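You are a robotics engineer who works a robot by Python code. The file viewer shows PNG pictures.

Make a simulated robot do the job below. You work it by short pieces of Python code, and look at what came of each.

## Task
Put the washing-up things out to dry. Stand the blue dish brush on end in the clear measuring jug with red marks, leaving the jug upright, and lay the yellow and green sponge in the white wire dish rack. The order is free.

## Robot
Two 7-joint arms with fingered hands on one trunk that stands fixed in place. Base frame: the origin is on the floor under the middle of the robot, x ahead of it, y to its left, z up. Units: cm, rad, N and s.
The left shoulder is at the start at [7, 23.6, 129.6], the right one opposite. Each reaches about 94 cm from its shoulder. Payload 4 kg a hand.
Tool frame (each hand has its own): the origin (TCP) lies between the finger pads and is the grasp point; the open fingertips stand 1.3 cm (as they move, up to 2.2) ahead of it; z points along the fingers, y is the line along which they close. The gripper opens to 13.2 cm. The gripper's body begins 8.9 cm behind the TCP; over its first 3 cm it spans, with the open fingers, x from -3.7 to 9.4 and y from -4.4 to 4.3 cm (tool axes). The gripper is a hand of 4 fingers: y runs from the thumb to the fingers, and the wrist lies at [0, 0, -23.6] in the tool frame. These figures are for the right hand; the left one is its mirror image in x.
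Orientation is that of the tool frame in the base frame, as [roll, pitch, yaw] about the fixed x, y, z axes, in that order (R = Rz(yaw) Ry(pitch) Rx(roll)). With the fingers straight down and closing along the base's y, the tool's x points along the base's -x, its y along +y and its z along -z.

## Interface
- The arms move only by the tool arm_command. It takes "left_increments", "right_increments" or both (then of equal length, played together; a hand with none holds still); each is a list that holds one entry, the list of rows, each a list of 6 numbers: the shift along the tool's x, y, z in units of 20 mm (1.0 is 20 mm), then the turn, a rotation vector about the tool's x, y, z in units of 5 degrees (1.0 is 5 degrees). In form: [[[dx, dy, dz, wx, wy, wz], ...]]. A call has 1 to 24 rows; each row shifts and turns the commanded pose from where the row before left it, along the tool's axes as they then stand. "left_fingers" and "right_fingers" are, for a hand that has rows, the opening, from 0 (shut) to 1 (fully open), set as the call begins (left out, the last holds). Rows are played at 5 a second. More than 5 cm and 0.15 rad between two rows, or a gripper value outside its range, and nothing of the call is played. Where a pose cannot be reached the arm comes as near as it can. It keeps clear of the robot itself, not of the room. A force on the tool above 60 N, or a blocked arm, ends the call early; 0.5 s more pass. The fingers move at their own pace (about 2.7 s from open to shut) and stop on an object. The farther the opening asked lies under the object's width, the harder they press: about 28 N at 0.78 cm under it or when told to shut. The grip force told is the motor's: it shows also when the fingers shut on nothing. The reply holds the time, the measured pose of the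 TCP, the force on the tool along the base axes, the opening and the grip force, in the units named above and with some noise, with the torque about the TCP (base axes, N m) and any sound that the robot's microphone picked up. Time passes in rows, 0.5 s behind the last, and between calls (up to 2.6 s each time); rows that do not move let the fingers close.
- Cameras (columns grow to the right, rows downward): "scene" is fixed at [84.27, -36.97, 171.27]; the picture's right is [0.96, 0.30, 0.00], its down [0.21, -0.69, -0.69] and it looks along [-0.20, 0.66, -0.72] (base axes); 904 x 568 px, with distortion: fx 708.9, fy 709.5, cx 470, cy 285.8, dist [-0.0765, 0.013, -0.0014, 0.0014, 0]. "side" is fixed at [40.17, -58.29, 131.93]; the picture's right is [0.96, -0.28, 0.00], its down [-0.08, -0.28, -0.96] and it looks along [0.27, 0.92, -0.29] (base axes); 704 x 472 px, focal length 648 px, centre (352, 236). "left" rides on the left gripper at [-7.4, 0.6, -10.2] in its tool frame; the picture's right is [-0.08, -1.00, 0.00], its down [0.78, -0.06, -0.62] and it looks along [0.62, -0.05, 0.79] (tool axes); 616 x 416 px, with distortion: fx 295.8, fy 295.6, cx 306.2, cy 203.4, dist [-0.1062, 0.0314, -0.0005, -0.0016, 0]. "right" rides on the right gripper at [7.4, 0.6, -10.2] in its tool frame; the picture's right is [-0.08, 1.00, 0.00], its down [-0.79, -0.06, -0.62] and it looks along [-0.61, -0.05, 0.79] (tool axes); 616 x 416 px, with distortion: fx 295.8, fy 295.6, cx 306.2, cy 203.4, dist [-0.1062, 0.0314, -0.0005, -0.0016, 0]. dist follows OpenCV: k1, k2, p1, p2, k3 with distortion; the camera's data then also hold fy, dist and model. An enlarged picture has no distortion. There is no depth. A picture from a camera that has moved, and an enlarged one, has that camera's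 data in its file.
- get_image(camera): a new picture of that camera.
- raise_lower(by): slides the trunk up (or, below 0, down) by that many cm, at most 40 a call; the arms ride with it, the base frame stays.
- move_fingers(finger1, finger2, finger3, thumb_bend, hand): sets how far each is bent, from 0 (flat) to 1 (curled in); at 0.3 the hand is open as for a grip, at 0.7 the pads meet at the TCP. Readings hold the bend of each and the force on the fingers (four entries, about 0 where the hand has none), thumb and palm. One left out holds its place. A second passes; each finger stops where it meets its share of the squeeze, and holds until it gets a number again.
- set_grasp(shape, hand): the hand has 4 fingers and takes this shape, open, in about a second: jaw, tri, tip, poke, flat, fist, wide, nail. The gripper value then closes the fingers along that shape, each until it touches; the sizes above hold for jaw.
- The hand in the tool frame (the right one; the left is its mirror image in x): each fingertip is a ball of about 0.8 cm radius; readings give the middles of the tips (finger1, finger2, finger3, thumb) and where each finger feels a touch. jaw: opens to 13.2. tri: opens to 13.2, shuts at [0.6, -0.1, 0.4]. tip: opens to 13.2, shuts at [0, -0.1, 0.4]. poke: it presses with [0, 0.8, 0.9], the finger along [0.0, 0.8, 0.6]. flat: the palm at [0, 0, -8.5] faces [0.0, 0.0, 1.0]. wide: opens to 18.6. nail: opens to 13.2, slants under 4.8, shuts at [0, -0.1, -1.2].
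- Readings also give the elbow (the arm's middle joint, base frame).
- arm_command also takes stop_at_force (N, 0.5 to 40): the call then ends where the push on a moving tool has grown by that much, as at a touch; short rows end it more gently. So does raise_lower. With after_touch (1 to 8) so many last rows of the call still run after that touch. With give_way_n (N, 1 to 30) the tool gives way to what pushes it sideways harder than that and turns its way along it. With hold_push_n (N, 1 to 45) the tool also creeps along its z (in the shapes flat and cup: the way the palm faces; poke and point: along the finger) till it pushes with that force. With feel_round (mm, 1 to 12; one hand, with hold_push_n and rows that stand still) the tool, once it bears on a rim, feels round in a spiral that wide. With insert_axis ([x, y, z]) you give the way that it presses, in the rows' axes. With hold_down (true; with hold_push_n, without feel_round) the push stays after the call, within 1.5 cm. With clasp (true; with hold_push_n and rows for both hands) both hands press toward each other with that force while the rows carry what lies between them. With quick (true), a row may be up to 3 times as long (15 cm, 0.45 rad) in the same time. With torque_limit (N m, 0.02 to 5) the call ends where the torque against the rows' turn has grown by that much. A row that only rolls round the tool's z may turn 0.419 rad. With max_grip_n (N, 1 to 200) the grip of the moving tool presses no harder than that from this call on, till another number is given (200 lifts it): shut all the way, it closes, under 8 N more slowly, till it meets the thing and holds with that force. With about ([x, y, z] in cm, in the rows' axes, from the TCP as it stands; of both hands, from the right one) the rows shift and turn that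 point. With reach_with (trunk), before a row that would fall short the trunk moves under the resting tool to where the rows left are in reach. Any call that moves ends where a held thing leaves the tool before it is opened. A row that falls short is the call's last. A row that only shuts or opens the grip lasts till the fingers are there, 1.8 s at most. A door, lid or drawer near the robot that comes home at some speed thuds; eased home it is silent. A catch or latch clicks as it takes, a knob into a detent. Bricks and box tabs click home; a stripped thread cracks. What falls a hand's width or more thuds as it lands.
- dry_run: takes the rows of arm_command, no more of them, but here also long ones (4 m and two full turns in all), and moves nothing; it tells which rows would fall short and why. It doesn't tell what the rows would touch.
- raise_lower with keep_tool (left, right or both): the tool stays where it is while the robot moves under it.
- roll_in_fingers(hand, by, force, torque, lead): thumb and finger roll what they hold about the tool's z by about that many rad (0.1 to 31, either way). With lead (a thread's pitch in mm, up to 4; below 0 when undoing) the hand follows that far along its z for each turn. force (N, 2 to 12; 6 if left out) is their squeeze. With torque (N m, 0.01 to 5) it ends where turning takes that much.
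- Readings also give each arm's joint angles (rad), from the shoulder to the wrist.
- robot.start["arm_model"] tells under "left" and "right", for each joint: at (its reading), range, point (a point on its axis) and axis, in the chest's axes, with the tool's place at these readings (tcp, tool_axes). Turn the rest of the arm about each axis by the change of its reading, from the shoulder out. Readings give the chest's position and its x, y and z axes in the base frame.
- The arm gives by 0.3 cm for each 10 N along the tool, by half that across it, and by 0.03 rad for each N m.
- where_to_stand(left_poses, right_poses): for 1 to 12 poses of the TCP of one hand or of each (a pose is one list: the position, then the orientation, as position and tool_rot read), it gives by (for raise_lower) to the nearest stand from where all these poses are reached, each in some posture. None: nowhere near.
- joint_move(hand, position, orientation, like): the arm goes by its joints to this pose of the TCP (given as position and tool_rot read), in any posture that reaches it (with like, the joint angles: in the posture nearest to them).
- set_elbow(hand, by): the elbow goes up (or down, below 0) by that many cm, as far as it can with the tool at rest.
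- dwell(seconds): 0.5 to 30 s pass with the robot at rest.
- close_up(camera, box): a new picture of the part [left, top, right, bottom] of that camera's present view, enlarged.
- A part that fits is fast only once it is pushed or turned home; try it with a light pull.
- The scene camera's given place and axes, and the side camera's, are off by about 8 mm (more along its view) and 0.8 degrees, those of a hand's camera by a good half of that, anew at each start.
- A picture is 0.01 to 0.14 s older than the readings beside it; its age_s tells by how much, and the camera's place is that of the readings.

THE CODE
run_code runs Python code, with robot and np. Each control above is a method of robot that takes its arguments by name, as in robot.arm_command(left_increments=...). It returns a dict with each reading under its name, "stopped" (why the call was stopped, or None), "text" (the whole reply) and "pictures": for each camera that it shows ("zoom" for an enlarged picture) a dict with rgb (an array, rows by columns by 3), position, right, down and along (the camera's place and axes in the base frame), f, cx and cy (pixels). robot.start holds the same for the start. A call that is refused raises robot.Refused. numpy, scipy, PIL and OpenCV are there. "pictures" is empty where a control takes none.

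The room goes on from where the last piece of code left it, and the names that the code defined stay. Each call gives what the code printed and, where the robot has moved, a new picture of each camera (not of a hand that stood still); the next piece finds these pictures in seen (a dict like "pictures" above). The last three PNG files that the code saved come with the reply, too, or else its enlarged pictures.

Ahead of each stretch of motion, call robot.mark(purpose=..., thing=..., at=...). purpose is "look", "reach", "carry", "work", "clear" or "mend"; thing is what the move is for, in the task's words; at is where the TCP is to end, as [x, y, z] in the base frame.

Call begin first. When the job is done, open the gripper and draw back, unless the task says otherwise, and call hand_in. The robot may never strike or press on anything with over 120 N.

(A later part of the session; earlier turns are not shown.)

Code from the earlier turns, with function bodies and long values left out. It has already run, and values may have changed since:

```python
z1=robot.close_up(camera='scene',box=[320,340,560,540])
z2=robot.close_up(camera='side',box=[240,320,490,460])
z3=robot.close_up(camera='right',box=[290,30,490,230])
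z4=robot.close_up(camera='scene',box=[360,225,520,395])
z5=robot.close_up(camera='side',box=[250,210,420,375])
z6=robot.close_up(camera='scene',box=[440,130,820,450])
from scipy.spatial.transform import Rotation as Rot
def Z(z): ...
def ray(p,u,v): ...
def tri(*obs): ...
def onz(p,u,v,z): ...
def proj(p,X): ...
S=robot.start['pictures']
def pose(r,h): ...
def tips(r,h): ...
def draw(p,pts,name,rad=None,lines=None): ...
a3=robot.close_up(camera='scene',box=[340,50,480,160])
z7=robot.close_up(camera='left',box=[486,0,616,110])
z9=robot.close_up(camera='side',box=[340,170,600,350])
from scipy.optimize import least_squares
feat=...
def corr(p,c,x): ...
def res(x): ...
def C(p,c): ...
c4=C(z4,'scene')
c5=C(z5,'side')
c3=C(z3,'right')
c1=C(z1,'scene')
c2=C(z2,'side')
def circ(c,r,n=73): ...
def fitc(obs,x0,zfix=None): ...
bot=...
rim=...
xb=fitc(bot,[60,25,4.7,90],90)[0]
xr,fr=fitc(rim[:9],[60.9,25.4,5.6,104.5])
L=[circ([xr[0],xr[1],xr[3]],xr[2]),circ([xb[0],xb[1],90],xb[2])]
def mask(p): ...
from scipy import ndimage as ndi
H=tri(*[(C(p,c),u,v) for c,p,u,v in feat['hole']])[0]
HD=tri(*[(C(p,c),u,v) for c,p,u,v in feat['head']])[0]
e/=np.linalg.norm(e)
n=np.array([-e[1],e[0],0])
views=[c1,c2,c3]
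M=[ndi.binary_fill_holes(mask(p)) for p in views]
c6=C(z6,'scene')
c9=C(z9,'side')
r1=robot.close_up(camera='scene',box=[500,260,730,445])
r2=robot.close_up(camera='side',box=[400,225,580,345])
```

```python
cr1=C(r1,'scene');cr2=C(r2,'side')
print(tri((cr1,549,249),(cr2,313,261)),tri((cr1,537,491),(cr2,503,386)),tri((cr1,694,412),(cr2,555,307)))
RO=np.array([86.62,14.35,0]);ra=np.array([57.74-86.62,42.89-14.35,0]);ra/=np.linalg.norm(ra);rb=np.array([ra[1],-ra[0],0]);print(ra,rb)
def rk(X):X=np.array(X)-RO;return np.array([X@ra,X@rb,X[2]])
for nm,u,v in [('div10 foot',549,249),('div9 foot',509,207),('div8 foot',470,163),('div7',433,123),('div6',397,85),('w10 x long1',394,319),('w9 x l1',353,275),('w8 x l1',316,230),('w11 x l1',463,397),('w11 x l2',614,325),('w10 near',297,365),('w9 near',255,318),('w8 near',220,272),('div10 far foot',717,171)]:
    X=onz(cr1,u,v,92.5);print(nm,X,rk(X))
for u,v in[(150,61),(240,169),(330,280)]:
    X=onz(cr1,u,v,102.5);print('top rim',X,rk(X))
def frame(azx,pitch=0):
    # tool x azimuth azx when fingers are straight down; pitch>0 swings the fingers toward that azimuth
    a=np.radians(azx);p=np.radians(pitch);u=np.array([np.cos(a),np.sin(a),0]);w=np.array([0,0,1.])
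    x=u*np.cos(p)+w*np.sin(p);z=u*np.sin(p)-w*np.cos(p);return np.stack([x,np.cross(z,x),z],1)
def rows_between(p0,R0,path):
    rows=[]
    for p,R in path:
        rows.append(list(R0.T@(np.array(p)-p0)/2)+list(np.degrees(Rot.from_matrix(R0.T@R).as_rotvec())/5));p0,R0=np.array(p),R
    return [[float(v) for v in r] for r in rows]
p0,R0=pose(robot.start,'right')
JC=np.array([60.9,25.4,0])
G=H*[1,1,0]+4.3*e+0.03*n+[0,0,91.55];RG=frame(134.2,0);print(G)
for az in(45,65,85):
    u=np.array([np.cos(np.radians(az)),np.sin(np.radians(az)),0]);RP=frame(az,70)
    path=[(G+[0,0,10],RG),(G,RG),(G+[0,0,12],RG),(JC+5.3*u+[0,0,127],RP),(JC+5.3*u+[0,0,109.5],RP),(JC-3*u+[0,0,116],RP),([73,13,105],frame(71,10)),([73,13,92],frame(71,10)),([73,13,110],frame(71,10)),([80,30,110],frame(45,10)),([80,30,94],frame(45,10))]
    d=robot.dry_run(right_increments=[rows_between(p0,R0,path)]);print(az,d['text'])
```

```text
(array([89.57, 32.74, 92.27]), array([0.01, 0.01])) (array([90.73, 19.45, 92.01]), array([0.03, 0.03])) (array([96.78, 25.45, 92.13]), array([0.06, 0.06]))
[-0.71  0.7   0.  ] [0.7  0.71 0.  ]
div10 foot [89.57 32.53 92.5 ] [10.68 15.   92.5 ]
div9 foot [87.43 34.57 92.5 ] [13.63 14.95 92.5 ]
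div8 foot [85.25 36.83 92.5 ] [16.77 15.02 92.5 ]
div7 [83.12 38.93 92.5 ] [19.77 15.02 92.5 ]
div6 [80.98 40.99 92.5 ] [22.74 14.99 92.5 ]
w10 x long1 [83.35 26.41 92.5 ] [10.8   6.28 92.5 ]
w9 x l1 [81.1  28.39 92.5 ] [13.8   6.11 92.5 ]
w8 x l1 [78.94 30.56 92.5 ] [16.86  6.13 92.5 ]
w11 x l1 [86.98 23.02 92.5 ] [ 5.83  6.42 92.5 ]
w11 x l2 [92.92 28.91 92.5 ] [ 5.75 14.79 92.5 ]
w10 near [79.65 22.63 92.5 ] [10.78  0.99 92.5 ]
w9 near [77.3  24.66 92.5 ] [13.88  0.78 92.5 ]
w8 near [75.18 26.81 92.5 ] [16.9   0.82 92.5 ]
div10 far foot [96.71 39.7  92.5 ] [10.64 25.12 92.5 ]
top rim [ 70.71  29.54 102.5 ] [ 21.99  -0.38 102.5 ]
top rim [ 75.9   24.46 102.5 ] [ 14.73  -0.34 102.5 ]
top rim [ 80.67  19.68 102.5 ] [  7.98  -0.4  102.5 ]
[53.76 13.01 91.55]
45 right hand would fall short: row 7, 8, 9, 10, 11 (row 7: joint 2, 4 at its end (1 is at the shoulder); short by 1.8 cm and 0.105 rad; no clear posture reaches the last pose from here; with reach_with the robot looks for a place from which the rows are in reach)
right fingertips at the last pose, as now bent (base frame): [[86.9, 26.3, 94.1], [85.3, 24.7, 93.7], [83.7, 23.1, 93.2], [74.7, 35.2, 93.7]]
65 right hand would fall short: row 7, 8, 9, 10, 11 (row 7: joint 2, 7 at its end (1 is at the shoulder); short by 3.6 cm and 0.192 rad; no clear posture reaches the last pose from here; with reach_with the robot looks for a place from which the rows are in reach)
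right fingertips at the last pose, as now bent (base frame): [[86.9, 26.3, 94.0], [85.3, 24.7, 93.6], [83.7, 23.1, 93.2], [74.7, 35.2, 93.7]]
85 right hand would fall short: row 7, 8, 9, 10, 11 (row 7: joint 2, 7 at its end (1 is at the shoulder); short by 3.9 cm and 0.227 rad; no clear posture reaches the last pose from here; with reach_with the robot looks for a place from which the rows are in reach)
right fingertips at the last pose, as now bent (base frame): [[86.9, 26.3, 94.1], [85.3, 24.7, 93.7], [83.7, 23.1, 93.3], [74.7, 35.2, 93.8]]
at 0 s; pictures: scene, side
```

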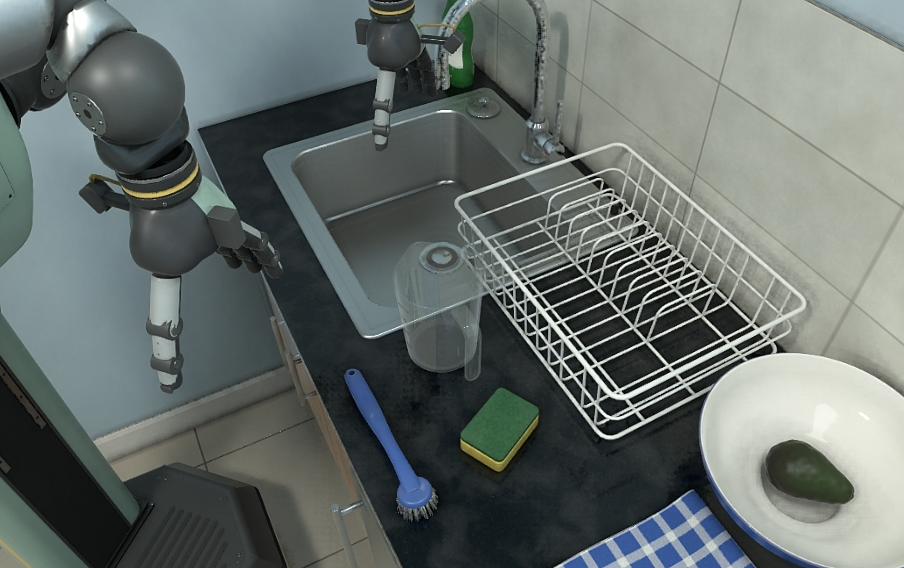

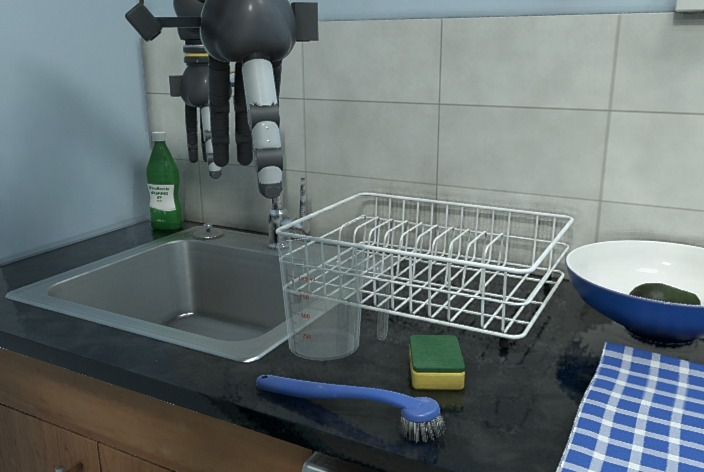

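```python
def frameL(azc,pitch=0):
    R=frame(azc,pitch).copy();R[:,0]*=-1;R[:,1]*=-1;return R
SP=np.array([tri(*[(C(p,c),u,v) for c,p,u,v in feat[k]])[0] for k in('s1','s2','s3','s4')]);SC=SP.mean(0)
ax=(SP[2]+SP[3]-SP[0]-SP[1])/2;print(SC,np.linalg.norm(ax),np.degrees(np.arctan2(ax[1],ax[0])),np.linalg.norm(SP[1]+SP[2]-SP[0]-SP[3])/2)
def rack(a,b,z):return RO+a*ra+b*rb+[0,0,z]
pl,Rl=pose(robot.start,'left')
AM=robot.start['arm_model']
def fk(h,q,r=robot.start):
    m=AM[h];R=np.eye(3);t=np.zeros(3);pts=[]
    for i in range(7):
        a=np.array(m['axis'][i]);a/=np.linalg.norm(a);p=np.array(m['point'][i]);pts.append(R@p+t)
        Ri=Rot.from_rotvec(a*(q[i]-m['at'][i])).as_matrix();t=R@(p-Ri@p)+t;R=R@Ri
    Cx=np.array(r['chest axes']).T;c=np.array(r['chest position'])
    return c+Cx@(R@m['tcp']+t),Cx@R@np.array(m['tool_axes']).T,c+np.array(pts)@Cx.T
for q4 in(.035,.2,.4,.6,.8):
    q=list(AM['left']['at']);q[3]=q4;P=fk('left',q)[2];print(q4,np.linalg.norm(P[5]-P[1]))
for pit in(0,6,12):
  for a in (24,28):
    Rs=frameL(-19,pit);Rr=frameL(45.3,pit)
    path=[([70,16,112],Rs),([73,13.2,103],Rs),([73,13.2,92],Rs),([73,13.2,109],Rs),(rack(a,7.8,109),Rr),(rack(a,7.8,94.4),Rr),(rack(a,7.8,112),Rr)]
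    d=robot.dry_run(left_increments=[rows_between(pl,Rl,path)]);print(pit,a,d['text'])
```

```text
[73.05 13.19 92.97] 9.532128983397339 71.27462466479017 6.515103805846373
0.035 66.76714515894734
0.2 66.96270645438776
0.4 66.59724293332171
0.6 65.57535598422484
0.8 63.90768472275876
0 24 left hand would fall short: row 1, 2, 3, 4, 5, 6, 7 (row 1: joint 2, 5 at its end (1 is at the shoulder); short by 15.9 cm and 0.14 rad; another posture of the arm reaches the last pose; with reach_with the robot looks for a place from which the rows are in reach)
left fingertips at the last pose, as now bent (base frame): [[71.4, 43.5, 111.6], [69.8, 41.9, 111.6], [68.1, 40.3, 111.6], [80.4, 31.3, 111.7]]
0 28 left hand would fall short: row 1, 2, 3, 4, 5, 6, 7 (row 1: joint 2, 5 at its end (1 is at the shoulder); short by 15.9 cm and 0.14 rad; another posture of the arm reaches the last pose; with reach_with the robot looks for a place from which the rows are in reach)
left fingertips at the last pose, as now bent (base frame): [[68.5, 46.3, 111.6], [66.9, 44.7, 111.6], [65.3, 43.1, 111.6], [77.6, 34.2, 111.7]]
6 24 left hand would fall short: row 1, 2, 3, 4, 5, 6, 7 (row 1: joint 2, 5 at its end (1 is at the shoulder); short by 12.7 cm and 0.122 rad; another posture of the arm reaches the last pose; with reach_with the robot looks for a place from which the rows are in reach)
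left fingertips at the last pose, as now bent (base frame): [[71.4, 43.6, 111.9], [69.8, 41.9, 111.6], [68.2, 40.3, 111.4], [80.4, 31.4, 111.7]]
6 28 left hand would fall short: row 1, 2, 3, 4, 5, 6, 7 (row 1: joint 2, 5 at its end (1 is at the shoulder); short by 12.7 cm and 0.122 rad; another posture of the arm reaches the last pose; with reach_with the robot looks for a place from which the rows are in reach)
left fingertips at the last pose, as now bent (base frame): [[68.6, 46.4, 111.9], [66.9, 44.7, 111.6], [65.3, 43.1, 111.4], [77.6, 34.2, 111.7]]
12 24 left hand would fall short: row 1, 2, 3, 4, 5, 6, 7 (row 1: joint 1, 2, 5 at its end (1 is at the shoulder); short by 9.2 cm and 0.087 rad; another posture of the arm reaches the last pose; with reach_with the robot looks for a place from which the rows are in reach)
left fingertips at the last pose, as now bent (base frame): [[71.4, 43.6, 112.1], [69.8, 42.0, 111.6], [68.2, 40.4, 111.2], [80.5, 31.4, 111.8]]
12 28 left hand would fall short: row 1, 2, 3, 4, 5, 6, 7 (row 1: joint 1, 2, 5 at its end (1 is at the shoulder); short by 9.2 cm and 0.087 rad; another posture of the arm reaches the last pose; with reach_with the robot looks for a place from which the rows are in reach)
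left fingertips at the last pose, as now bent (base frame): [[68.6, 46.4, 112.1], [67.0, 44.8, 111.6], [65.4, 43.2, 111.2], [77.6, 34.2, 111.8]]
at 0 s; pictures: scene, side
```

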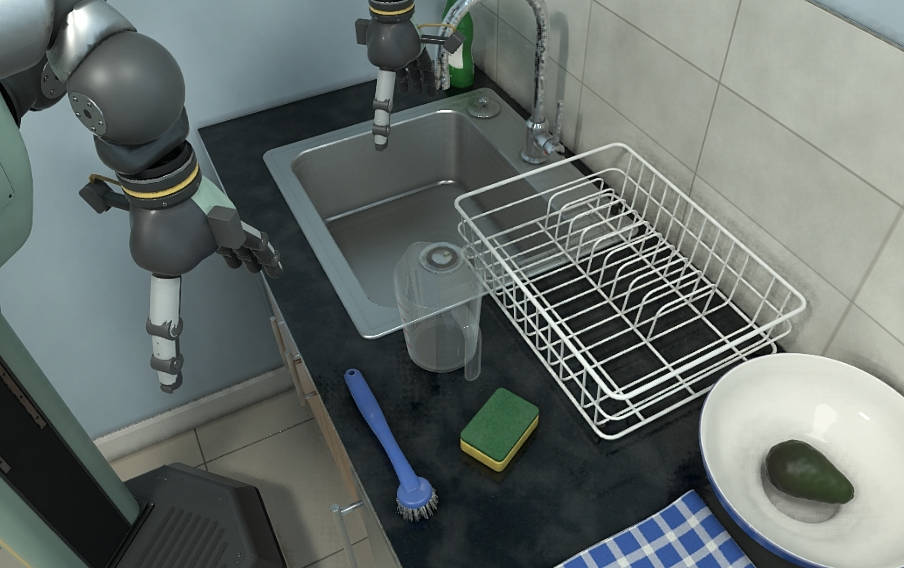

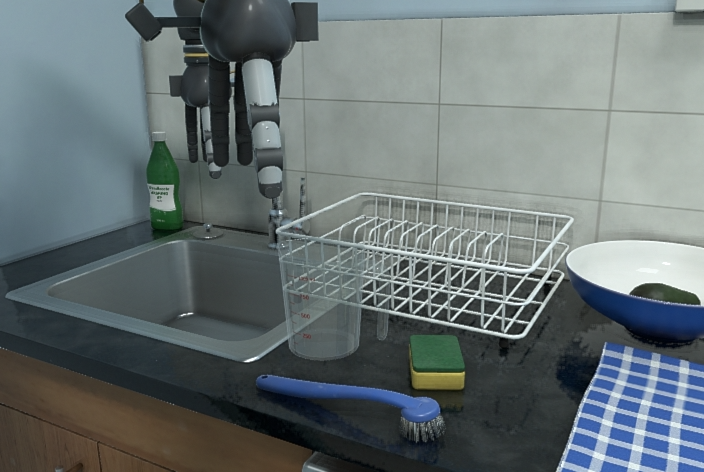

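```python
sc=C(S['scene'],'scene');sd=C(S['side'],'side');lc=C(S['left'],'left')
print('jug handle tip',tri((c4,560,518),(c5,487,372),(c3,404,298)))
print('jug handle top root',tri((c4,515,278),(c5,440,165)))
print('jug handle bend',tri((c4,565,390),(c5,492,215)))
print('tap spout',tri((C(a3,'scene'),626,203),(lc,25,125)))
print('tap base',tri((sc,534,160),(sd,279,248)))
print('bottle',tri((sc,460,88),(sd,167,230)))
RNG=np.array(AM['left']['range'])
def ik(h,p,R,q0,fix=None,r=robot.start,w=1e-3):
    def f(q):
        a,b,_=fk(h,q,r);o=np.r_[a-p,20*Rot.from_matrix(b@R.T).as_rotvec(),w*(q-q0)]
        return o if fix is None else np.r_[o,10*(q[fix[0]]-fix[1])]
    s=least_squares(f,np.clip(q0,RNG[:,0]+.02,RNG[:,1]-.02),bounds=(RNG[:,0]+.01,RNG[:,1]-.01));return s.x,np.linalg.norm(s.fun[:6])
q0=np.array(robot.start['left_joint angles'])
for pit in(6,10):
  for z in(108,92):
    print('pitch',pit,'z',z)
    for q3 in np.arange(-2.5,2.6,.5):
        best=None
        for q7 in(-2.5,0,2.5):
            q,er=ik('left',np.array([73.05,13.2,z]),frameL(-18.7,pit),np.array([1.5,0,q3,.7,0,1.2*np.sign(abs(q3)-1.5),q7]),fix=(2,q3))
            if best is None or er<best[1]-1e-3:best=(q,er)
        if best[1]<1.5:print(best[0],round(best[1],2),fk('left',best[0])[2][3])
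```

```text
jug handle tip (array([67.47, 18.88, 92.71]), array([0.05, 0.11, 0.12]))
jug handle top root (array([ 65.37,  21.3 , 103.15]), array([0.63, 0.63]))
jug handle bend (array([ 67.71,  18.94, 100.82]), array([0., 0.]))
tap spout (array([ 49.15,  61.88, 109.72]), array([0.58, 0.58]))
tap base (array([63.24, 73.67, 89.86]), array([0.16, 0.16]))
bottle (array([40.89, 96.39, 89.22]), array([0.69, 0.69]))
pitch 6 z 108
[ 1.98 -0.   -2.5   0.82 -0.98  0.86 -2.53] 0.0 [ 39.88  21.6  141.08]
[ 1.8  -0.01 -2.01  0.47 -1.46  0.48 -2.99] 0.37 [ 41.1   20.31 136.24]
[ 1.4  -0.19 -0.47  0.37  1.44 -2.    0.14] 0.18 [ 40.84  15.59 126.39]
[ 1.54 -0.27  0.    0.13  1.45 -1.57  0.06] 0.0 [ 40.58  14.23 131.68]
[ 1.4  -0.11  0.46  0.35 -1.46 -2.    2.66] 0.25 [ 41.69  21.17 126.5 ]
[ 1.82 -0.32  2.02  0.54  1.46  0.38 -0.54] 0.67 [ 40.14  15.13 136.56]
[ 1.93 -0.26  2.5   0.68  1.19  0.78 -0.78] 0.0 [ 39.79  16.42 139.16]
pitch 6 z 92
[ 1.7   0.   -2.5   0.75 -0.82  0.67 -2.46] 0.0 [ 41.79  21.68 131.68]
[ 1.52 -0.06 -2.    0.33 -1.26  0.37 -2.99] 0.11 [ 41.45  18.76 126.57]
[ 1.47 -0.09 -1.5   0.11 -1.35 -0.08  2.99] 0.5 [ 41.2   17.4  126.17]
[ 1.44 -0.06 -1.    0.05 -1.31 -0.55  2.78] 0.37 [ 41.44  18.65 126.67]
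[ 1.32  0.01 -0.5   0.23 -1.26 -1.04  2.64] 0.0 [ 41.33  22.19 123.43]
[ 1.12 -0.26 -0.    0.5   1.14 -1.46  0.33] 0.0 [ 38.56  14.55 117.64]
[ 1.32 -0.29  0.5   0.2   1.26 -1.01  0.13] 0.0 [ 40.39  15.   124.  ]
[ 1.44 -0.23  1.    0.04  1.31 -0.55 -0.  ] 0.37 [ 41.39  18.29 126.7 ]
[ 1.46 -0.23  1.5   0.17  1.35 -0.09 -0.25] 0.49 [ 41.37  18.5  126.09]
[ 1.51 -0.22  2.    0.27  1.28  0.36 -0.48] 0.13 [ 41.43  18.87 126.22]
[ 1.69 -0.29  2.5   0.71  0.9   0.64 -0.97] 0.0 [ 40.93  15.46 131.02]
pitch 10 z 108
[ 2.05  0.07 -2.5   1.01 -0.83  0.75 -2.38] 0.0 [ 39.    24.25 143.46]
[ 1.86  0.13 -2.    0.76 -1.33  0.42 -2.8 ] 0.0 [ 40.79  25.02 138.13]
[ 1.73  0.23 -1.59  0.81 -1.46  0.06 -2.88] 1.22 [ 41.16  28.3  134.82]
[ 1.36 -0.17 -0.47  0.45  1.46 -2.    0.14] 0.79 [ 40.85  16.24 125.13]
[ 1.51 -0.27  0.    0.19  1.46 -1.57  0.05] 1.05 [ 40.66  14.37 130.8 ]
[ 1.36 -0.13  0.47  0.44 -1.46 -2.    2.64] 0.79 [ 41.49  20.56 125.07]
[ 1.84 -0.39  2.    0.69  1.41  0.31 -0.63] 0.0 [ 39.38  13.03 137.28]
[ 2.02 -0.34  2.5   0.93  1.05  0.65 -0.96] 0.0 [ 38.14  13.61 141.81]
pitch 10 z 92
[ 1.76  0.07 -2.5   0.93 -0.71  0.55 -2.36] 0.0 [ 41.64  24.06 133.77]
[ 1.59  0.13 -2.    0.74 -1.12  0.27 -2.77] 0.0 [ 41.85  25.26 128.97]
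[ 1.45  0.17 -1.52  0.67 -1.3  -0.13 -2.99] 0.47 [ 41.53  26.38 125.4 ]
[ 1.33  0.1  -1.    0.46 -1.38 -0.57  2.99] 0.05 [ 41.27  24.39 123.02]
[ 1.2   0.07 -0.5   0.5  -1.37 -1.04  2.8 ] 0.0 [ 40.43  24.62 119.6 ]
[ 1.04 -0.27 -0.    0.65  1.23 -1.45  0.22] 0.0 [ 37.5   14.32 115.3 ]
[ 1.21 -0.36  0.5   0.49  1.37 -1.01 -0.06] 0.0 [ 38.9   12.78 120.3 ]
[ 1.33 -0.39  1.    0.47  1.38 -0.58 -0.24] 0.0 [ 39.65  12.88 123.32]
[ 1.45 -0.39  1.5   0.53  1.33 -0.15 -0.44] 0.08 [ 40.1   13.15 125.68]
[ 1.58 -0.39  2.    0.68  1.17  0.22 -0.7 ] 0.13 [ 40.24  12.9  128.64]
[ 1.75 -0.35  2.5   0.89  0.82  0.5  -1.07] 0.0 [ 40.2   13.35 133.05]
at 0 s; pictures: none, as the robot has not moved
```

```python
qA=np.array([2.05,0.07,-2.5,1.01,-0.83,0.75,-2.38])
def show(qa,qb,h='left',n=11):
    for t in np.linspace(0,1,n):
        p,R,P=fk(h,qa+(qb-qa)*t);print('%.1f'%t,'tcp',p,'z',R[:,2],'elbow',P[3],'wrist',P[5])
for tgt,pit in(([72,14,113],10),([66,22,116],10)):
    q,er=ik('left',np.array(tgt),frameL(-18.7,pit),qA,fix=(2,-2.45));print(q,er);show(q0,q)
for pit in(8,10):
  for a in(24,28,31):
    for z in(110,94.5):
        q,er=ik('left',rack(a,7.8,z),frameL(45.3,pit),qA,fix=(2,-2.45));print(pit,a,z,rack(a,7.8,z),q,round(er,2))
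```

```text
[ 2.13  0.11 -2.45  1.03 -0.94  0.78 -2.45] 1.220090058413429e-08
0.0 tcp [ 47.83  46.65 114.07] z [ 0.  0. -1.] elbow [ 18.6   47.58 151.97] wrist [ 47.76  46.64 137.7 ]
0.1 tcp [ 44.82  53.71 112.39] z [ 0.12 -0.17 -0.98] elbow [ 12.05  53.01 147.46] wrist [ 41.99  57.72 135.5 ]
0.2 tcp [ 43.02  55.61 106.95] z [ 0.22 -0.35 -0.91] elbow [  8.42  56.63 140.38] wrist [ 37.93  64.   128.45]
0.3 tcp [ 43.99  52.21 100.3 ] z [ 0.26 -0.54 -0.8 ] elbow [  8.56  58.22 132.49] wrist [ 37.8   64.86 119.28]
0.4 tcp [47.34 44.55 95.03] z [ 0.24 -0.69 -0.69] elbow [ 12.37  57.75 125.7 ] wrist [ 41.73  60.79 111.25]
0.5 tcp [51.53 34.57 92.48] z [ 0.14 -0.79 -0.6 ] elbow [ 18.86  55.34 121.62] wrist [ 48.16  53.14 106.69]
0.6 tcp [55.21 24.64 92.46] z [ 0.01 -0.81 -0.59] elbow [ 26.44  51.23 121.14] wrist [ 55.03  43.76 106.34]
0.7 tcp [58.22 16.9  94.11] z [-0.11 -0.74 -0.66] elbow [ 33.35  45.78 124.33] wrist [ 60.85  34.44 109.72]
0.8 tcp [61.58 12.67 97.15] z [-0.15 -0.58 -0.8 ] elbow [ 38.07  39.37 130.45] wrist [ 65.07  26.43 116.04]
0.9 tcp [ 66.32  12.08 102.73] z [-0.06 -0.34 -0.94] elbow [ 39.63  32.38 138.18] wrist [ 67.63  20.19 124.88]
1.0 tcp [ 72.  14. 113.] z [ 0.16 -0.06 -0.98] elbow [ 37.73  25.18 146.  ] wrist [ 68.12  15.32 136.27]
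[ 2.33  0.37 -2.45  1.39 -0.97  0.68 -2.47] 5.124248695185592e-08
0.0 tcp [ 47.83  46.65 114.07] z [ 0.  0. -1.] elbow [ 18.6   47.58 151.97] wrist [ 47.76  46.64 137.7 ]
0.1 tcp [ 44.56  53.11 113.22] z [ 0.12 -0.14 -0.98] elbow [ 11.77  52.52 148.32] wrist [ 41.82  56.51 136.44]
0.2 tcp [ 42.67  54.71 108.99] z [ 0.21 -0.31 -0.93] elbow [  7.68  56.03 142.13] wrist [ 37.71  62.12 130.88]
0.3 tcp [ 43.51  51.55 103.73] z [ 0.26 -0.49 -0.83] elbow [  7.2   57.95 135.04] wrist [ 37.36  63.05 123.44]
0.4 tcp [46.64 44.65 99.76] z [ 0.25 -0.64 -0.73] elbow [ 10.26  58.22 128.87] wrist [ 40.8   59.71 117.01]
0.5 tcp [50.54 35.75 98.2 ] z [ 0.17 -0.74 -0.65] elbow [ 15.98  56.92 125.18] wrist [ 46.54  53.2  113.62]
0.6 tcp [53.85 26.92 98.79] z [ 0.05 -0.77 -0.64] elbow [ 22.89  54.21 124.9 ] wrist [ 52.56  45.06 113.88]
0.7 tcp [ 56.3   20.15 100.61] z [-0.05 -0.71 -0.7 ] elbow [ 29.28  50.32 128.18] wrist [ 57.41  36.93 117.21]
0.8 tcp [ 58.7   16.86 103.3 ] z [-0.08 -0.56 -0.82] elbow [ 33.65  45.51 134.38] wrist [ 60.57  30.17 122.73]
0.9 tcp [ 62.02  17.63 107.76] z [-0.01 -0.34 -0.94] elbow [ 34.95  40.04 142.32] wrist [ 62.16  25.6  130.01]
1.0 tcp [ 66.  22. 116.] z [ 0.16 -0.06 -0.98] elbow [ 32.77  34.16 150.51] wrist [ 62.12  23.32 139.27]
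8 24 110 [ 75.03  36.77 110.  ] [ 1.85  0.19 -2.47  0.4  -1.33  0.75 -2.12] 1.12
8 24 94.5 [75.03 36.77 94.5 ] [ 1.58  0.18 -2.46  0.33 -1.1   0.7  -1.97] 0.52
8 28 110 [ 72.19  39.58 110.  ] [ 1.86  0.24 -2.45  0.4  -1.41  0.74 -2.22] 0.01
8 28 94.5 [72.19 39.58 94.5 ] [ 1.71  0.36 -2.45  0.69 -1.02  0.57 -1.87] 0.0
8 31 110 [ 70.05  41.69 110.  ] [ 2.01  0.42 -2.45  0.79 -1.28  0.64 -2.02] 0.0
8 31 94.5 [70.05 41.69 94.5 ] [ 1.78  0.46 -2.45  0.87 -0.99  0.5  -1.83] 0.0
10 24 110 [ 75.03  36.77 110.  ] [ 1.84  0.18 -2.46  0.39 -1.34  0.72 -2.12] 0.69
10 24 94.5 [75.03 36.77 94.5 ] [ 1.58  0.17 -2.45  0.32 -1.11  0.66 -1.98] 0.13
10 28 110 [ 72.19  39.58 110.  ] [ 1.96  0.33 -2.45  0.69 -1.28  0.64 -2.02] 0.0
10 28 94.5 [72.19 39.58 94.5 ] [ 1.74  0.38 -2.45  0.78 -1.    0.5  -1.81] 0.0
10 31 110 [ 70.05  41.69 110.  ] [ 2.04  0.45 -2.45  0.89 -1.24  0.58 -1.96] 0.0
10 31 94.5 [70.05 41.69 94.5 ] [ 1.8   0.48 -2.45  0.93 -0.98  0.44 -1.8 ] 0.0
at 0 s; pictures: none, as the robot has not moved
```

```python
for p,u,v in[(sc,198,129),(sc,300,103),(sc,360,88),(sd,0,266),(sd,140,222)]:
    X=onz(p,u,v,90);print('wall foot',X,rk(X))
def segd(P,a,b):
    a=np.array(a,float);b=np.array(b,float);t=np.clip((P-a)@(b-a)/((b-a)@(b-a)),0,1);return np.linalg.norm(P-(a+t[:,None]*(b-a)),axis=1)
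def body(q):
    p,R,P=fk('left',q)
    loc=np.array([[0,7.5,.5],[2.3,7.4,.5],[-2.3,7.4,.5],[0,-7.6,.4],[0,0,-10],[-7.4,0,-10],[0,0,-17]])
    pts=np.vstack([p+loc@R.T,P[5],(P[5]+P[3])/2,P[3]]);rad=np.array([1,1,1,1,5,2.5,5,6,7,8.])
    return p,R,pts,rad
def clear(q):
    p,R,pts,rad=body(q)
    tap=np.minimum(np.minimum(segd(pts,[49,61.5,109],[50,62.5,122]),segd(pts,[50,62.5,122],[62,73,124])),segd(pts,[63,74,90],[62,73,124]))-rad-2
    rh=segd(pts,[48.4,-1.2,121],[48.4,-1.2,150])-rad-9
    return p,R,tap.min(),rh.min(),(pts[:,2]-rad).min(),100.8-rk(pts[-1])[0]
Rs=frameL(-18.7,8);goal=np.array([73,13.2,110.])
def cost(q):
    r=[]
    for t in np.linspace(.1,1,10):
        p,R,tp,rh,zm,wl=clear(q0+(q-q0)*t);r+=[3*max(0,110.5-p[2]),3*max(0,6-tp),3*max(0,6-rh),3*max(0,108-zm)]
    r+=list((p-goal)*.2)+list(Rot.from_matrix(R@Rs.T).as_rotvec()*4)
    return r
best=[]
for qi in([2.33,.37,-2.45,1.39,-.97,.68,-2.47],[1.5,1,-1.8,1.6,-1.2,.6,-2.5],[1.,.5,-1.,1.6,-1.2,-.6,-2.5],[.8,.2,0,1.8,0,-1.5,-1.5]):
    s=least_squares(cost,qi,bounds=(RNG[:,0]+.08,RNG[:,1]-.08));print(s.cost,s.x);best.append((s.cost,s.x))
qe=min(best,key=lambda a:a[0])[1];show(q0,qe)
for t in np.linspace(0,1,11):print(np.array(clear(q0+(qe-q0)*t)[2:]))
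```

```text
wall foot [-5.05 64.72 90.  ] [100.61 -28.61  90.  ]
wall foot [11.04 79.25 90.  ] [99.38 -6.96 90.  ]
wall foot [21.04 88.31 90.  ] [98.63  6.51 90.  ]
wall foot [ 8.14 78.14 90.  ] [100.66  -9.79  90.  ]
wall foot [ 34.18 104.79  90.  ] [100.88  27.47  90.  ]
51.09771131502808 [ 2.34  0.81 -1.51  2.43 -1.39  0.83 -1.47]
1.8025943687660888 [-1.07  2.49  1.07  1.59 -0.89  0.23 -2.46]
1.8025943686899752 [-1.07  2.49  1.07  1.59 -0.89  0.23 -2.46]
31.63358483606191 [ 1.44 -0.02  0.24  1.18  1.32 -1.83  0.13]
0.0 tcp [ 47.83  46.65 114.07] z [ 0.  0. -1.] elbow [ 18.6   47.58 151.97] wrist [ 47.76  46.64 137.7 ]
0.1 tcp [ 50.66  44.65 113.81] z [ 0.05  0.01 -1.  ] elbow [ 20.33  47.07 151.56] wrist [ 49.59  44.35 137.42]
0.2 tcp [ 53.37  42.33 113.49] z [ 0.09  0.01 -1.  ] elbow [ 22.03  46.55 151.  ] wrist [ 51.27  41.98 137.03]
0.3 tcp [ 55.94  39.71 113.12] z [ 0.13  0.01 -0.99] elbow [ 23.69  46.04 150.32] wrist [ 52.8   39.57 136.54]
0.4 tcp [ 58.34  36.82 112.72] z [ 0.18 -0.01 -0.98] elbow [ 25.3   45.52 149.51] wrist [ 54.18  37.13 135.98]
0.5 tcp [ 60.53  33.73 112.33] z [ 0.22 -0.04 -0.98] elbow [ 26.85  45.   148.57] wrist [ 55.39  34.69 135.37]
0.6 tcp [ 62.52  30.46 111.97] z [ 0.26 -0.08 -0.96] elbow [ 28.33  44.49 147.51] wrist [ 56.44  32.28 134.73]
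0.7 tcp [ 64.29  27.08 111.67] z [ 0.29 -0.12 -0.95] elbow [ 29.73  43.98 146.34] wrist [ 57.35  29.93 134.08]
0.8 tcp [ 65.85  23.65 111.48] z [ 0.33 -0.17 -0.93] elbow [ 31.05  43.49 145.06] wrist [ 58.12  27.66 133.44]
0.9 tcp [ 67.22  20.23 111.41] z [ 0.36 -0.22 -0.91] elbow [ 32.27  43.   143.68] wrist [ 58.76  25.5  132.83]
1.0 tcp [ 68.42  16.89 111.47] z [ 0.39 -0.28 -0.88] elbow [ 33.39  42.52 142.2 ] wrist [ 59.3   23.48 132.25]
[  4.82  30.92 112.56  29.06]
[  6.65  29.08 112.3   30.65]
[  9.13  27.11 111.91  32.22]
[ 12.44  25.05 111.52  33.77]
[ 16.14  22.94 110.99  35.27]
[ 20.04  20.83 110.42  36.74]
[ 22.7   18.76 109.83  38.15]
[ 23.03  16.81 109.27  39.5 ]
[ 23.43  15.05 108.76  40.79]
[ 23.9   13.56 108.32  42.  ]
[ 22.91  11.98 108.    43.14]
at 0 s; pictures: none, as the robot has not moved
```

```python
q1,er=ik('left',np.array([71.5,14.,111]),frameL(-18.7,9),qA,fix=(2,-2.42));print(q1,er)
def cost2(qv):
    r=[];prev=fk('left',q0)[0];L=0
    for qa,qb in((q0,qv),(qv,q1)):
        for t in np.linspace(.125,1,8):
            p,R,tp,rh,zm,wl=clear(qa+(qb-qa)*t);r+=[3*max(0,111-p[2]),3*max(0,6-tp),3*max(0,7-rh),3*max(0,109-zm),.8*np.linalg.norm(R[:,2]-[0,0,-1])]
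            r+=list((p-prev)*.25);prev=p
    return r
best=[]
for qi in([.85,1.3,-1.1,2.0,-1.2,.7,-2.5],[1.2,1.57,-1.5,2.,-1.3,.5,-2.5],[.3,1.7,-.3,1.9,-1.3,.5,-2.5]):
    s=least_squares(cost2,qi,bounds=(RNG[:,0]+.06,RNG[:,1]-.06));print(s.cost,s.x);best.append((s.cost,s.x))
qv=min(best,key=lambda a:a[0])[1];show(q0,qv,n=6);show(qv,q1,n=9)
for qa,qb in((q0,qv),(qv,q1)):
  for t in np.linspace(0,1,6):print(np.array(clear(qa+(qb-qa)*t)[2:]))
```

```text
[ 2.1   0.12 -2.42  1.04 -0.97  0.74 -2.46] 1.2302793706475797e-08
17.032133223757633 [ 2.35  1.61 -1.42  2.43 -1.4   0.52  1.12]
17.223764538415637 [ 2.36  1.54 -1.41  2.43 -1.4   0.52  1.05]
16.993515404899448 [ 2.34  1.64 -1.37  2.45 -1.41  0.46  1.4 ]
0.0 tcp [ 47.83  46.65 114.07] z [ 0.  0. -1.] elbow [ 18.6   47.58 151.97] wrist [ 47.76  46.64 137.7 ]
0.2 tcp [ 42.07  51.22 119.43] z [ 0.2  -0.06 -0.98] elbow [  6.27  51.51 150.33] wrist [ 37.4   52.68 142.55]
0.4 tcp [ 39.11  49.59 120.09] z [ 0.36 -0.19 -0.91] elbow [ -1.16  54.61 143.03] wrist [ 30.52  54.17 141.62]
0.6 tcp [ 39.73  43.58 120.92] z [ 0.48 -0.33 -0.81] elbow [ -1.97  56.79 134.77] wrist [ 28.43  51.48 140.12]
0.8 tcp [ 41.03  36.06 124.1 ] z [ 0.54 -0.42 -0.73] elbow [  2.12  58.03 129.94] wrist [ 28.19  45.93 141.31]
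1.0 tcp [ 40.88  30.01 128.45] z [ 0.61 -0.4  -0.68] elbow [  7.07  58.37 130.46] wrist [ 26.38  39.45 144.54]
0.0 tcp [ 40.88  30.01 128.45] z [ 0.61 -0.4  -0.68] elbow [  7.07  58.37 130.46] wrist [ 26.38  39.45 144.54]
0.1 tcp [ 44.4   26.81 128.18] z [ 0.47 -0.47 -0.75] elbow [ 12.26  57.6  134.64] wrist [ 33.24  37.91 145.8 ]
0.2 tcp [ 48.21  23.78 126.74] z [ 0.34 -0.5  -0.8 ] elbow [ 17.46  55.61 138.3 ] wrist [ 40.21  35.48 145.65]
0.4 tcp [ 52.13  21.1  124.23] z [ 0.23 -0.48 -0.85] elbow [ 22.48  52.48 141.3 ] wrist [ 46.8   32.5  144.23]
0.5 tcp [ 56.04  18.96 120.93] z [ 0.14 -0.44 -0.89] elbow [ 27.09  48.35 143.55] wrist [ 52.71  29.3  141.91]
0.6 tcp [ 59.87  17.44 117.34] z [ 0.09 -0.37 -0.93] elbow [ 31.12  43.4  145.03] wrist [ 57.77  26.08 139.23]
0.8 tcp [ 63.69  16.42 114.1 ] z [ 0.07 -0.27 -0.96] elbow [ 34.4   37.81 145.74] wrist [ 61.99  22.85 136.78]
0.9 tcp [ 67.56  15.51 111.83] z [ 0.09 -0.16 -0.98] elbow [ 36.8   31.78 145.7 ] wrist [ 65.41  19.36 135.04]
1.0 tcp [ 71.5  14.  111. ] z [ 0.15 -0.05 -0.99] elbow [ 38.23  25.53 144.98] wrist [ 68.    15.19 134.34]
[  4.82  30.92 112.56  29.06]
[  6.11  38.   116.34  17.53]
[  8.85  39.46 115.67  10.06]
[ 11.05  29.46 117.74   7.96]
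[ 17.66  21.14 120.35   9.99]
[ 25.34  15.37 122.46  13.28]
[ 25.34  15.37 122.46  13.28]
[ 25.45   9.48 124.12  20.48]
[ 23.64   7.1  120.85  29.59]
[ 25.09   9.61 114.21  39.63]
[ 28.86  11.33 109.71  49.6 ]
[ 35.1    6.07 109.15  58.53]
at 0 s; pictures: none, as the robot has not moved
```

```python
def cost2(qv):
    r=[];pp,Rp,_=fk('left',q0)
    for qa,qb in((q0,qv),(qv,q1)):
        for t in np.linspace(.125,1,8):
            p,R,tp,rh,zm,wl=clear(qa+(qb-qa)*t);r+=[3*max(0,111-p[2]),3*max(0,6-tp),3*max(0,6-rh),3*max(0,109-zm),3*max(0,13-wl)]
            r+=list((p-pp)*.25)+list(Rot.from_matrix(R@Rp.T).as_rotvec()*6);pp,Rp=p,R
    return r
best=[]
for qi in([.85,1.3,-1.1,2.0,-1.2,.7,-2.5],[1.2,1.57,-1.5,2.,-1.3,.5,-2.5],[.3,1.7,-.3,1.9,-1.3,.5,-2.5],[1.8,1.,-1.8,2.1,-1.3,.5,-2.5]):
    s=least_squares(cost2,qi,bounds=(RNG[:,0]+.06,RNG[:,1]-.06));print(s.cost,s.x);best.append((s.cost,s.x))
qv=min(best,key=lambda a:a[0])[1];show(q0,qv,n=6);show(qv,q1,n=9)
for qa,qb in((q0,qv),(qv,q1)):
  for t in np.linspace(0,1,6):print(np.array(clear(qa+(qb-qa)*t)[2:]))
```

```text
76.48203483559524 [ 1.81  1.29 -1.15  1.41 -0.63  1.94 -0.89]
79.2548291553683 [ 1.84  1.3  -0.91  1.67 -1.4   1.22 -0.79]
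78.36457217177305 [ 1.38  1.36  0.18  1.56 -1.35  0.87 -1.49]
65.72401795530247 [ 2.88  0.99 -1.99  2.44 -1.41  0.56 -0.85]
0.0 tcp [ 47.83  46.65 114.07] z [ 0.  0. -1.] elbow [ 18.6   47.58 151.97] wrist [ 47.76  46.64 137.7 ]
0.2 tcp [ 40.99  50.38 115.76] z [ 0.2  -0.21 -0.96] elbow [  5.15  54.11 146.17] wrist [ 36.27  55.34 138.38]
0.4 tcp [ 41.39  41.6  114.39] z [ 0.29 -0.48 -0.83] elbow [  3.25  57.7  135.26] wrist [ 34.58  52.95 133.97]
0.6 tcp [ 43.07  28.69 117.97] z [ 0.23 -0.6  -0.77] elbow [ 10.88  58.14 130.95] wrist [ 37.75  42.9  136.08]
0.8 tcp [ 41.41  21.25 122.52] z [ 0.22 -0.44 -0.87] elbow [ 17.52  55.71 137.84] wrist [ 36.22  31.67 143.09]
1.0 tcp [ 39.57  24.38 126.89] z [ 0.42 -0.03 -0.91] elbow [ 13.69  51.04 149.87] wrist [ 29.66  25.13 148.33]
0.0 tcp [ 39.57  24.38 126.89] z [ 0.42 -0.03 -0.91] elbow [ 13.69  51.04 149.87] wrist [ 29.66  25.13 148.33]
0.1 tcp [ 42.81  22.56 126.68] z [ 0.32 -0.06 -0.94] elbow [ 16.78  48.59 151.71] wrist [ 35.21  23.98 149.01]
0.2 tcp [ 46.67  21.01 125.82] z [ 0.24 -0.08 -0.97] elbow [ 20.16  45.86 152.87] wrist [ 40.96  22.93 148.67]
0.4 tcp [ 50.92  19.72 124.29] z [ 0.18 -0.09 -0.98] elbow [ 23.67  42.88 153.29] wrist [ 46.63  21.95 147.42]
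0.5 tcp [ 55.34  18.66 122.18] z [ 0.14 -0.1  -0.99] elbow [ 27.18  39.68 152.96] wrist [ 52.    21.   145.46]
0.6 tcp [ 59.75  17.74 119.61] z [ 0.12 -0.09 -0.99] elbow [ 30.52  36.31 151.91] wrist [ 56.93  19.97 142.97]
0.8 tcp [ 63.99  16.79 116.77] z [ 0.12 -0.08 -0.99] elbow [ 33.57  32.8  150.17] wrist [ 61.28  18.75 140.17]
0.9 tcp [ 67.94  15.62 113.84] z [ 0.13 -0.07 -0.99] elbow [ 36.17  29.19 147.83] wrist [ 64.99  17.2  137.24]
1.0 tcp [ 71.5  14.  111. ] z [ 0.15 -0.05 -0.99] elbow [ 38.23  25.53 144.98] wrist [ 68.    15.19 134.34]
[  4.82  30.92 112.56  29.06]
[  4.12  35.51 112.04  14.9 ]
[  8.11  28.43 108.65  11.03]
[ 19.07  15.57 111.63  16.15]
[ 26.07   7.45 117.28  22.58]
[ 31.78  11.09 122.33  23.14]
[ 31.78  11.09 122.33  23.14]
[ 31.68   6.97 122.7   29.61]
[ 32.4    5.5  120.96  36.92]
[ 34.21   7.01 117.53  44.52]
[ 34.16   9.16 113.28  51.89]
[ 35.1    6.07 109.15  58.53]
at 0 s; pictures: none, as the robot has not moved
```

```python
import time
q1,er=ik('left',np.array([71.5,14.5,113]),frameL(-18.7,9),qA,fix=(2,-2.42));print(q1,er)
def cost2(qv):
    r=[];pp,Rp,_=fk('left',q0)
    for qa,qb in((q0,qv),(qv,q1)):
        for t in np.linspace(.125,1,8):
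            p,R,tp,rh,zm,wl=clear(qa+(qb-qa)*t)
            near=np.exp(-(np.hypot(p[0]-61,p[1]-25)/22)**4)
            r+=[3*max(0,110.5-p[2]),3*max(0,5-tp),3*max(0,6-rh),3*max(0,104+5*near-zm),6*max(0,12.7-wl)]
            r+=list((p-pp)*.25)+list(Rot.from_matrix(R@Rp.T).as_rotvec()*3);pp,Rp=p,R
    return r
best=[];rs=np.random.RandomState(0);t0=time.time()
while time.time()-t0<40:
    qi=np.array([rs.uniform(-.5,2.8),rs.uniform(.6,2),rs.uniform(-2.3,1),rs.uniform(1.3,2.4),rs.uniform(-1.3,0),rs.uniform(0,1.2),rs.uniform(-2.5,-.8)])
    s=least_squares(cost2,qi,bounds=(RNG[:,0]+.08,RNG[:,1]-.08),max_nfev=25);best.append((s.cost,s.x))
best.sort(key=lambda a:a[0])
for b in best[:12]:print(round(b[0],1),b[1])
qv=best[0][1];show(q0,qv,n=6);show(qv,q1,n=9)
for qa,qb in((q0,qv),(qv,q1)):
  for t in np.linspace(0,1,6):print(np.array(clear(qa+(qb-qa)*t)[2:]))
```

```text
[ 2.12  0.12 -2.42  1.02 -1.    0.77 -2.5 ] 2.5138249591931687e-08
22.2 [ 1.44  1.33 -1.32  1.41  0.72  1.87 -1.07]
22.2 [ 1.44  1.33 -1.32  1.41  0.71  1.87 -1.07]
22.2 [ 1.44  1.33 -1.32  1.41  0.72  1.87 -1.07]
22.2 [ 1.44  1.33 -1.32  1.41  0.73  1.86 -1.07]
22.2 [ 1.44  1.33 -1.32  1.41  0.69  1.87 -1.09]
22.2 [ 1.44  1.33 -1.31  1.4   0.69  1.87 -1.12]
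23.2 [ 1.46  1.33 -1.26  1.45  0.36  1.9  -0.83]
23.3 [ 1.45  1.32 -1.23  1.44  0.33  1.87 -0.93]
23.4 [ 1.38  1.31 -1.18  1.36  0.4   1.86 -1.32]
27.9 [ 2.89  0.72 -2.45  2.   -1.39  1.3  -2.92]
28.5 [ 1.43  1.38 -0.98  1.46 -0.56  1.83 -0.95]
29.5 [ 1.36  1.4  -0.78  1.56 -0.42  1.47 -1.26]
0.0 tcp [ 47.83  46.65 114.07] z [ 0.  0. -1.] elbow [ 18.6   47.58 151.97] wrist [ 47.76  46.64 137.7 ]
0.2 tcp [ 50.37  46.85 120.01] z [ 0.31 -0.44 -0.84] elbow [ 10.02  52.71 148.38] wrist [ 43.05  57.19 139.96]
0.4 tcp [ 50.68  46.01 126.68] z [ 0.45 -0.76 -0.48] elbow [  5.54  56.27 141.41] wrist [ 40.11  63.91 137.92]
0.6 tcp [ 48.82  43.78 131.67] z [ 0.32 -0.94 -0.13] elbow [  6.19  58.08 134.01] wrist [ 41.32  65.99 134.64]
0.8 tcp [ 46.38  39.91 133.9 ] z [ 0.01 -1.    0.  ] elbow [ 11.2   58.13 129.18] wrist [ 46.09  63.54 133.9 ]
1.0 tcp [ 45.15  35.19 133.89] z [-0.27 -0.95 -0.17] elbow [ 18.25  56.52 128.88] wrist [ 51.51  57.6  137.87]
0.0 tcp [ 45.15  35.19 133.89] z [-0.27 -0.95 -0.17] elbow [ 18.25  56.52 128.88] wrist [ 51.51  57.6  137.87]
0.1 tcp [ 50.46  29.05 133.94] z [-0.31 -0.95 -0.06] elbow [ 23.17  54.41 129.21] wrist [ 57.78  51.48 135.24]
0.2 tcp [ 55.5   22.11 132.6 ] z [-0.3  -0.95 -0.03] elbow [ 27.66  51.61 130.34] wrist [ 62.62  44.63 133.2 ]
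0.4 tcp [ 59.72  15.07 129.53] z [-0.26 -0.96 -0.09] elbow [ 31.52  48.19 132.17] wrist [ 65.97  37.76 131.72]
0.5 tcp [ 62.89   9.18 124.86] z [-0.22 -0.94 -0.25] elbow [ 34.61  44.25 134.54] wrist [ 68.    31.46 130.83]
0.6 tcp [ 65.25   5.73 119.34] z [-0.16 -0.86 -0.48] elbow [ 36.81  39.91 137.27] wrist [ 68.99  26.13 130.66]
0.8 tcp [ 67.31   5.61 114.36] z [-0.08 -0.69 -0.72] elbow [ 38.09  35.26 140.18] wrist [ 69.23  21.86 131.4 ]
0.9 tcp [ 69.44   8.86 111.7 ] z [ 0.02 -0.41 -0.91] elbow [ 38.42  30.42 143.07] wrist [ 68.91  18.51 133.27]
1.0 tcp [ 71.5  14.5 113. ] z [ 0.15 -0.05 -0.99] elbow [ 37.85  25.48 145.74] wrist [ 68.    15.69 136.34]
[  4.82  30.92 112.56  29.06]
[  5.61  31.69 114.43  19.36]
[  6.52  33.37 118.7   13.66]
[  6.79  33.41 123.04  12.85]
[  4.57  30.63 121.18  16.38]
[  8.68  25.73 120.88  22.53]
[  8.68  25.73 120.88  22.53]
[  8.16  16.15 121.8   30.6 ]
[ 13.9    7.82 120.17  38.84]
[ 19.51   5.97 112.47  46.52]
[ 26.89   8.52 106.98  53.1 ]
[ 35.63   6.25 111.15  58.29]
at 0 s; pictures: none, as the robot has not moved
```

```python
Rs=frameL(-18.7,9);goal=np.array([71.5,14.,111.])
def costN(x):
    Q=[q0]+list(x.reshape(-1,7));r=[];pp,Rp,_=fk('left',q0);n=12//(len(Q)-1)
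    for qa,qb in zip(Q[:-1],Q[1:]):
        for t in np.linspace(1/n,1,n):
            p,R,tp,rh,zm,wl=clear(qa+(qb-qa)*t)
            near=np.exp(-(np.hypot(p[0]-61,p[1]-25)/18)**4)
            r+=[3*max(0,110.-p[2]),3*max(0,4.5-tp),3*max(0,6-rh),3*max(0,102+7*near-zm),6*max(0,12.5-wl)]
            r+=list((p-pp)*.25)+list(Rot.from_matrix(R@Rp.T).as_rotvec()*6);pp,Rp=p,R
    r+=list((goal-pp)*.25/2.5)+list(Rot.from_matrix(Rs@Rp.T).as_rotvec()*6/2.5)
    r+=[20*max(0,Q[-1][1]-1.1),20*max(0,1.8-Q[-1][0]),20*max(0,Q[-1][2]+1.8)]
    return r
def report(x):
    Q=[q0]+list(x.reshape(-1,7))
    for qa,qb in zip(Q[:-1],Q[1:]):
        for t in np.linspace(0,1,7):
            q=qa+(qb-qa)*t;p,R,P=fk('left',q);print('tcp',p,'z',R[:,2],'camaz %.0f'%np.degrees(np.arctan2(-R[1,0],-R[0,0])),'elbow',P[3],np.array(clear(q)[2:]))
b1=[]
for qi in([2.89,.72,-2.45,2,-1.39,1.3,-2.9],[2.8,1,-2,2.4,-1.3,.5,-1],[2.2,.6,-2,1.8,-1,1,-2],[2.6,.3,-2.4,1.8,-1,1,-2]):
    s=least_squares(costN,qi,bounds=(RNG[:,0]+.08,RNG[:,1]-.08),max_nfev=40);b1.append((s.cost,s.x));print(round(s.cost,1),s.x)
b1.sort(key=lambda a:a[0]);report(b1[0][1])
b2=[]
for qi in([.5,1.57,-.3,1.9,-1.3,.5,-1.8,2.5,1,-2.3,2,-1.3,.5,-2],[.3,1.7,-.1,2.1,-1.3,.3,-1.5,2.3,1.1,-2.,2.1,-1.3,.5,-1.5],[.9,1.5,-.6,1.9,-1.3,.5,-1.8,2.7,.7,-2.4,1.8,-1.2,.5,-2]):
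    s=least_squares(costN,qi,bounds=(np.tile(RNG[:,0]+.08,2),np.tile(RNG[:,1]-.08,2)),max_nfev=40);b2.append((s.cost,s.x));print(round(s.cost,1),s.x)
b2.sort(key=lambda a:a[0]);report(b2[0][1])
```

```text
Traceback (most recent call last):
  File "code18", line 21, in <module>
    s=least_squares(costN,qi,bounds=(RNG[:,0]+.08,RNG[:,1]-.08),max_nfev=40);b1.append((s.cost,s.x));print(round(s.cost,1),s.x)
ValueError: Initial guess is outside of provided bounds
at 0 s; pictures: none, as the robot has not moved
```

```python
def lsq(qi,k):
    lo,hi=np.tile(RNG[:,0]+.08,k),np.tile(RNG[:,1]-.08,k)
    return least_squares(costN,np.clip(qi,lo+.01,hi-.01),bounds=(lo,hi),max_nfev=40)
b1=[]
for qi in([2.89,.72,-2.45,2,-1.39,1.3,-2.9],[2.8,1,-2,2.4,-1.3,.5,-1],[2.2,.6,-2,1.8,-1,1,-2],[2.6,.3,-2.4,1.8,-1,1,-2]):
    s=lsq(qi,1);b1.append((s.cost,s.x));print(round(s.cost,1),s.x)
b1.sort(key=lambda a:a[0]);report(b1[0][1])
b2=[]
for qi in([.5,1.57,-.3,1.9,-1.3,.5,-1.8,2.5,1,-2.3,2,-1.3,.5,-2],[.3,1.7,-.1,2.1,-1.3,.3,-1.5,2.3,1.1,-2.,2.1,-1.3,.5,-1.5],[.9,1.5,-.6,1.9,-1.3,.5,-1.8,2.7,.7,-2.4,1.8,-1.2,.5,-2]):
    s=lsq(qi,2);b2.append((s.cost,s.x));print(round(s.cost,1),s.x)
b2.sort(key=lambda a:a[0]);report(b2[0][1])
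```

```text
24.3 [ 2.34  0.92 -1.78  2.43 -1.39  0.73 -1.53]
24.3 [ 2.34  0.92 -1.78  2.43 -1.39  0.73 -1.53]
24.3 [ 2.34  0.92 -1.78  2.43 -1.39  0.73 -1.53]
24.3 [ 2.34  0.92 -1.78  2.43 -1.39  0.73 -1.53]
tcp [ 47.83  46.65 114.07] z [ 0.  0. -1.] camaz -0 elbow [ 18.6   47.58 151.97] [  4.82  30.92 112.56  29.06]
tcp [ 41.15  49.31 113.85] z [ 0.1  -0.2  -0.97] camaz 20 elbow [  8.43  53.37 147.51] [  4.8   34.09 110.64  17.76]
tcp [ 38.95  43.15 111.01] z [ 0.14 -0.46 -0.88] camaz 27 elbow [  4.63  57.02 138.89] [  8.02  29.4  105.87  12.49]
tcp [ 39.19  32.25 110.86] z [ 0.07 -0.64 -0.76] camaz 20 elbow [  8.04  58.31 131.47] [ 12.68  19.23 104.47  14.01]
tcp [ 37.75  21.99 113.19] z [-0.09 -0.66 -0.75] camaz 8 elbow [ 15.77  57.27 129.73] [ 19.08   9.64 106.71  20.24]
tcp [ 34.41  16.96 114.82] z [-0.19 -0.46 -0.87] camaz 1 elbow [ 22.76  54.13 135.08] [ 21.36   7.62 109.6   27.41]
tcp [ 32.23  19.18 115.55] z [-0.12 -0.09 -0.99] camaz 3 elbow [ 24.39  49.32 145.31] [ 27.06  10.96 113.15  31.96]
6.9 [ 0.35  1.58  0.14  2.14 -1.38  0.29 -2.48  2.09  1.11 -1.82  2.   -1.12  0.15 -2.3 ]
6.7 [ 0.29  1.59  0.18  2.14 -1.39  0.25 -2.6   2.09  1.11 -1.79  1.99 -1.19  0.13 -2.44]
6.8 [ 0.38  1.59  0.1   2.17 -1.38  0.27 -2.47  2.08  1.11 -1.8   2.   -1.13  0.15 -2.34]
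tcp [ 47.83  46.65 114.07] z [ 0.  0. -1.] camaz -0 elbow [ 18.6   47.58 151.97] [  4.82  30.92 112.56  29.06]
tcp [ 46.79  46.69 114.28] z [ 0.07 -0.05 -1.  ] camaz 1 elbow [ 15.33  50.6  149.88] [  4.74  30.87 112.24  24.61]
tcp [ 46.15  46.06 114.35] z [ 0.15 -0.1  -0.98] camaz 1 elbow [ 12.6   53.17 147.02] [  5.44  30.21 111.77  20.86]
tcp [ 45.94  44.81 114.45] z [ 0.22 -0.15 -0.96] camaz 1 elbow [ 10.56  55.25 143.56] [  6.76  28.95 111.36  17.95]
tcp [ 46.13  43.03 114.73] z [ 0.3  -0.2  -0.93] camaz 0 elbow [  9.36  56.8  139.67] [  8.64  27.16 111.18  16.  ]
tcp [ 46.66  40.8  115.35] z [ 0.37 -0.24 -0.9 ] camaz -1 elbow [  9.05  57.8  135.57] [ 10.92  24.89 111.41  15.08]
tcp [ 47.44  38.2  116.41] z [ 0.45 -0.29 -0.85] camaz -3 elbow [  9.66  58.23 131.48] [ 13.63  22.25 112.18  15.22]
tcp [ 47.44  38.2  116.41] z [ 0.45 -0.29 -0.85] camaz -3 elbow [  9.66  58.23 131.48] [ 13.63  22.25 112.18  15.22]
tcp [ 49.    36.16 115.05] z [ 0.45 -0.36 -0.82] camaz 0 elbow [ 11.07  58.14 129.05] [ 15.75  20.38 110.18  16.28]
tcp [ 50.87  32.89 114.19] z [ 0.44 -0.42 -0.79] camaz 1 elbow [ 13.7   57.69 127.7 ] [ 16.37  17.39 108.92  18.47]
tcp [ 52.71  29.24 113.89] z [ 0.42 -0.46 -0.79] camaz -2 elbow [ 16.93  56.9  127.88] [ 16.85  14.07 108.52  21.32]
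tcp [ 54.36  26.25 114.01] z [ 0.4  -0.44 -0.8 ] camaz -5 elbow [ 20.05  55.85 129.77] [ 16.62  11.38 108.86  24.28]
tcp [ 55.89  24.92 114.47] z [ 0.4  -0.38 -0.83] camaz -9 elbow [ 22.31  54.63 133.22] [ 17.66  10.33 109.88  26.75]
tcp [ 57.47  26.1  115.5 ] z [ 0.43 -0.27 -0.86] camaz -11 elbow [ 23.1   53.32 137.83] [ 19.66  11.72 111.77  28.22]
at 0 s; pictures: none, as the robot has not moved
```

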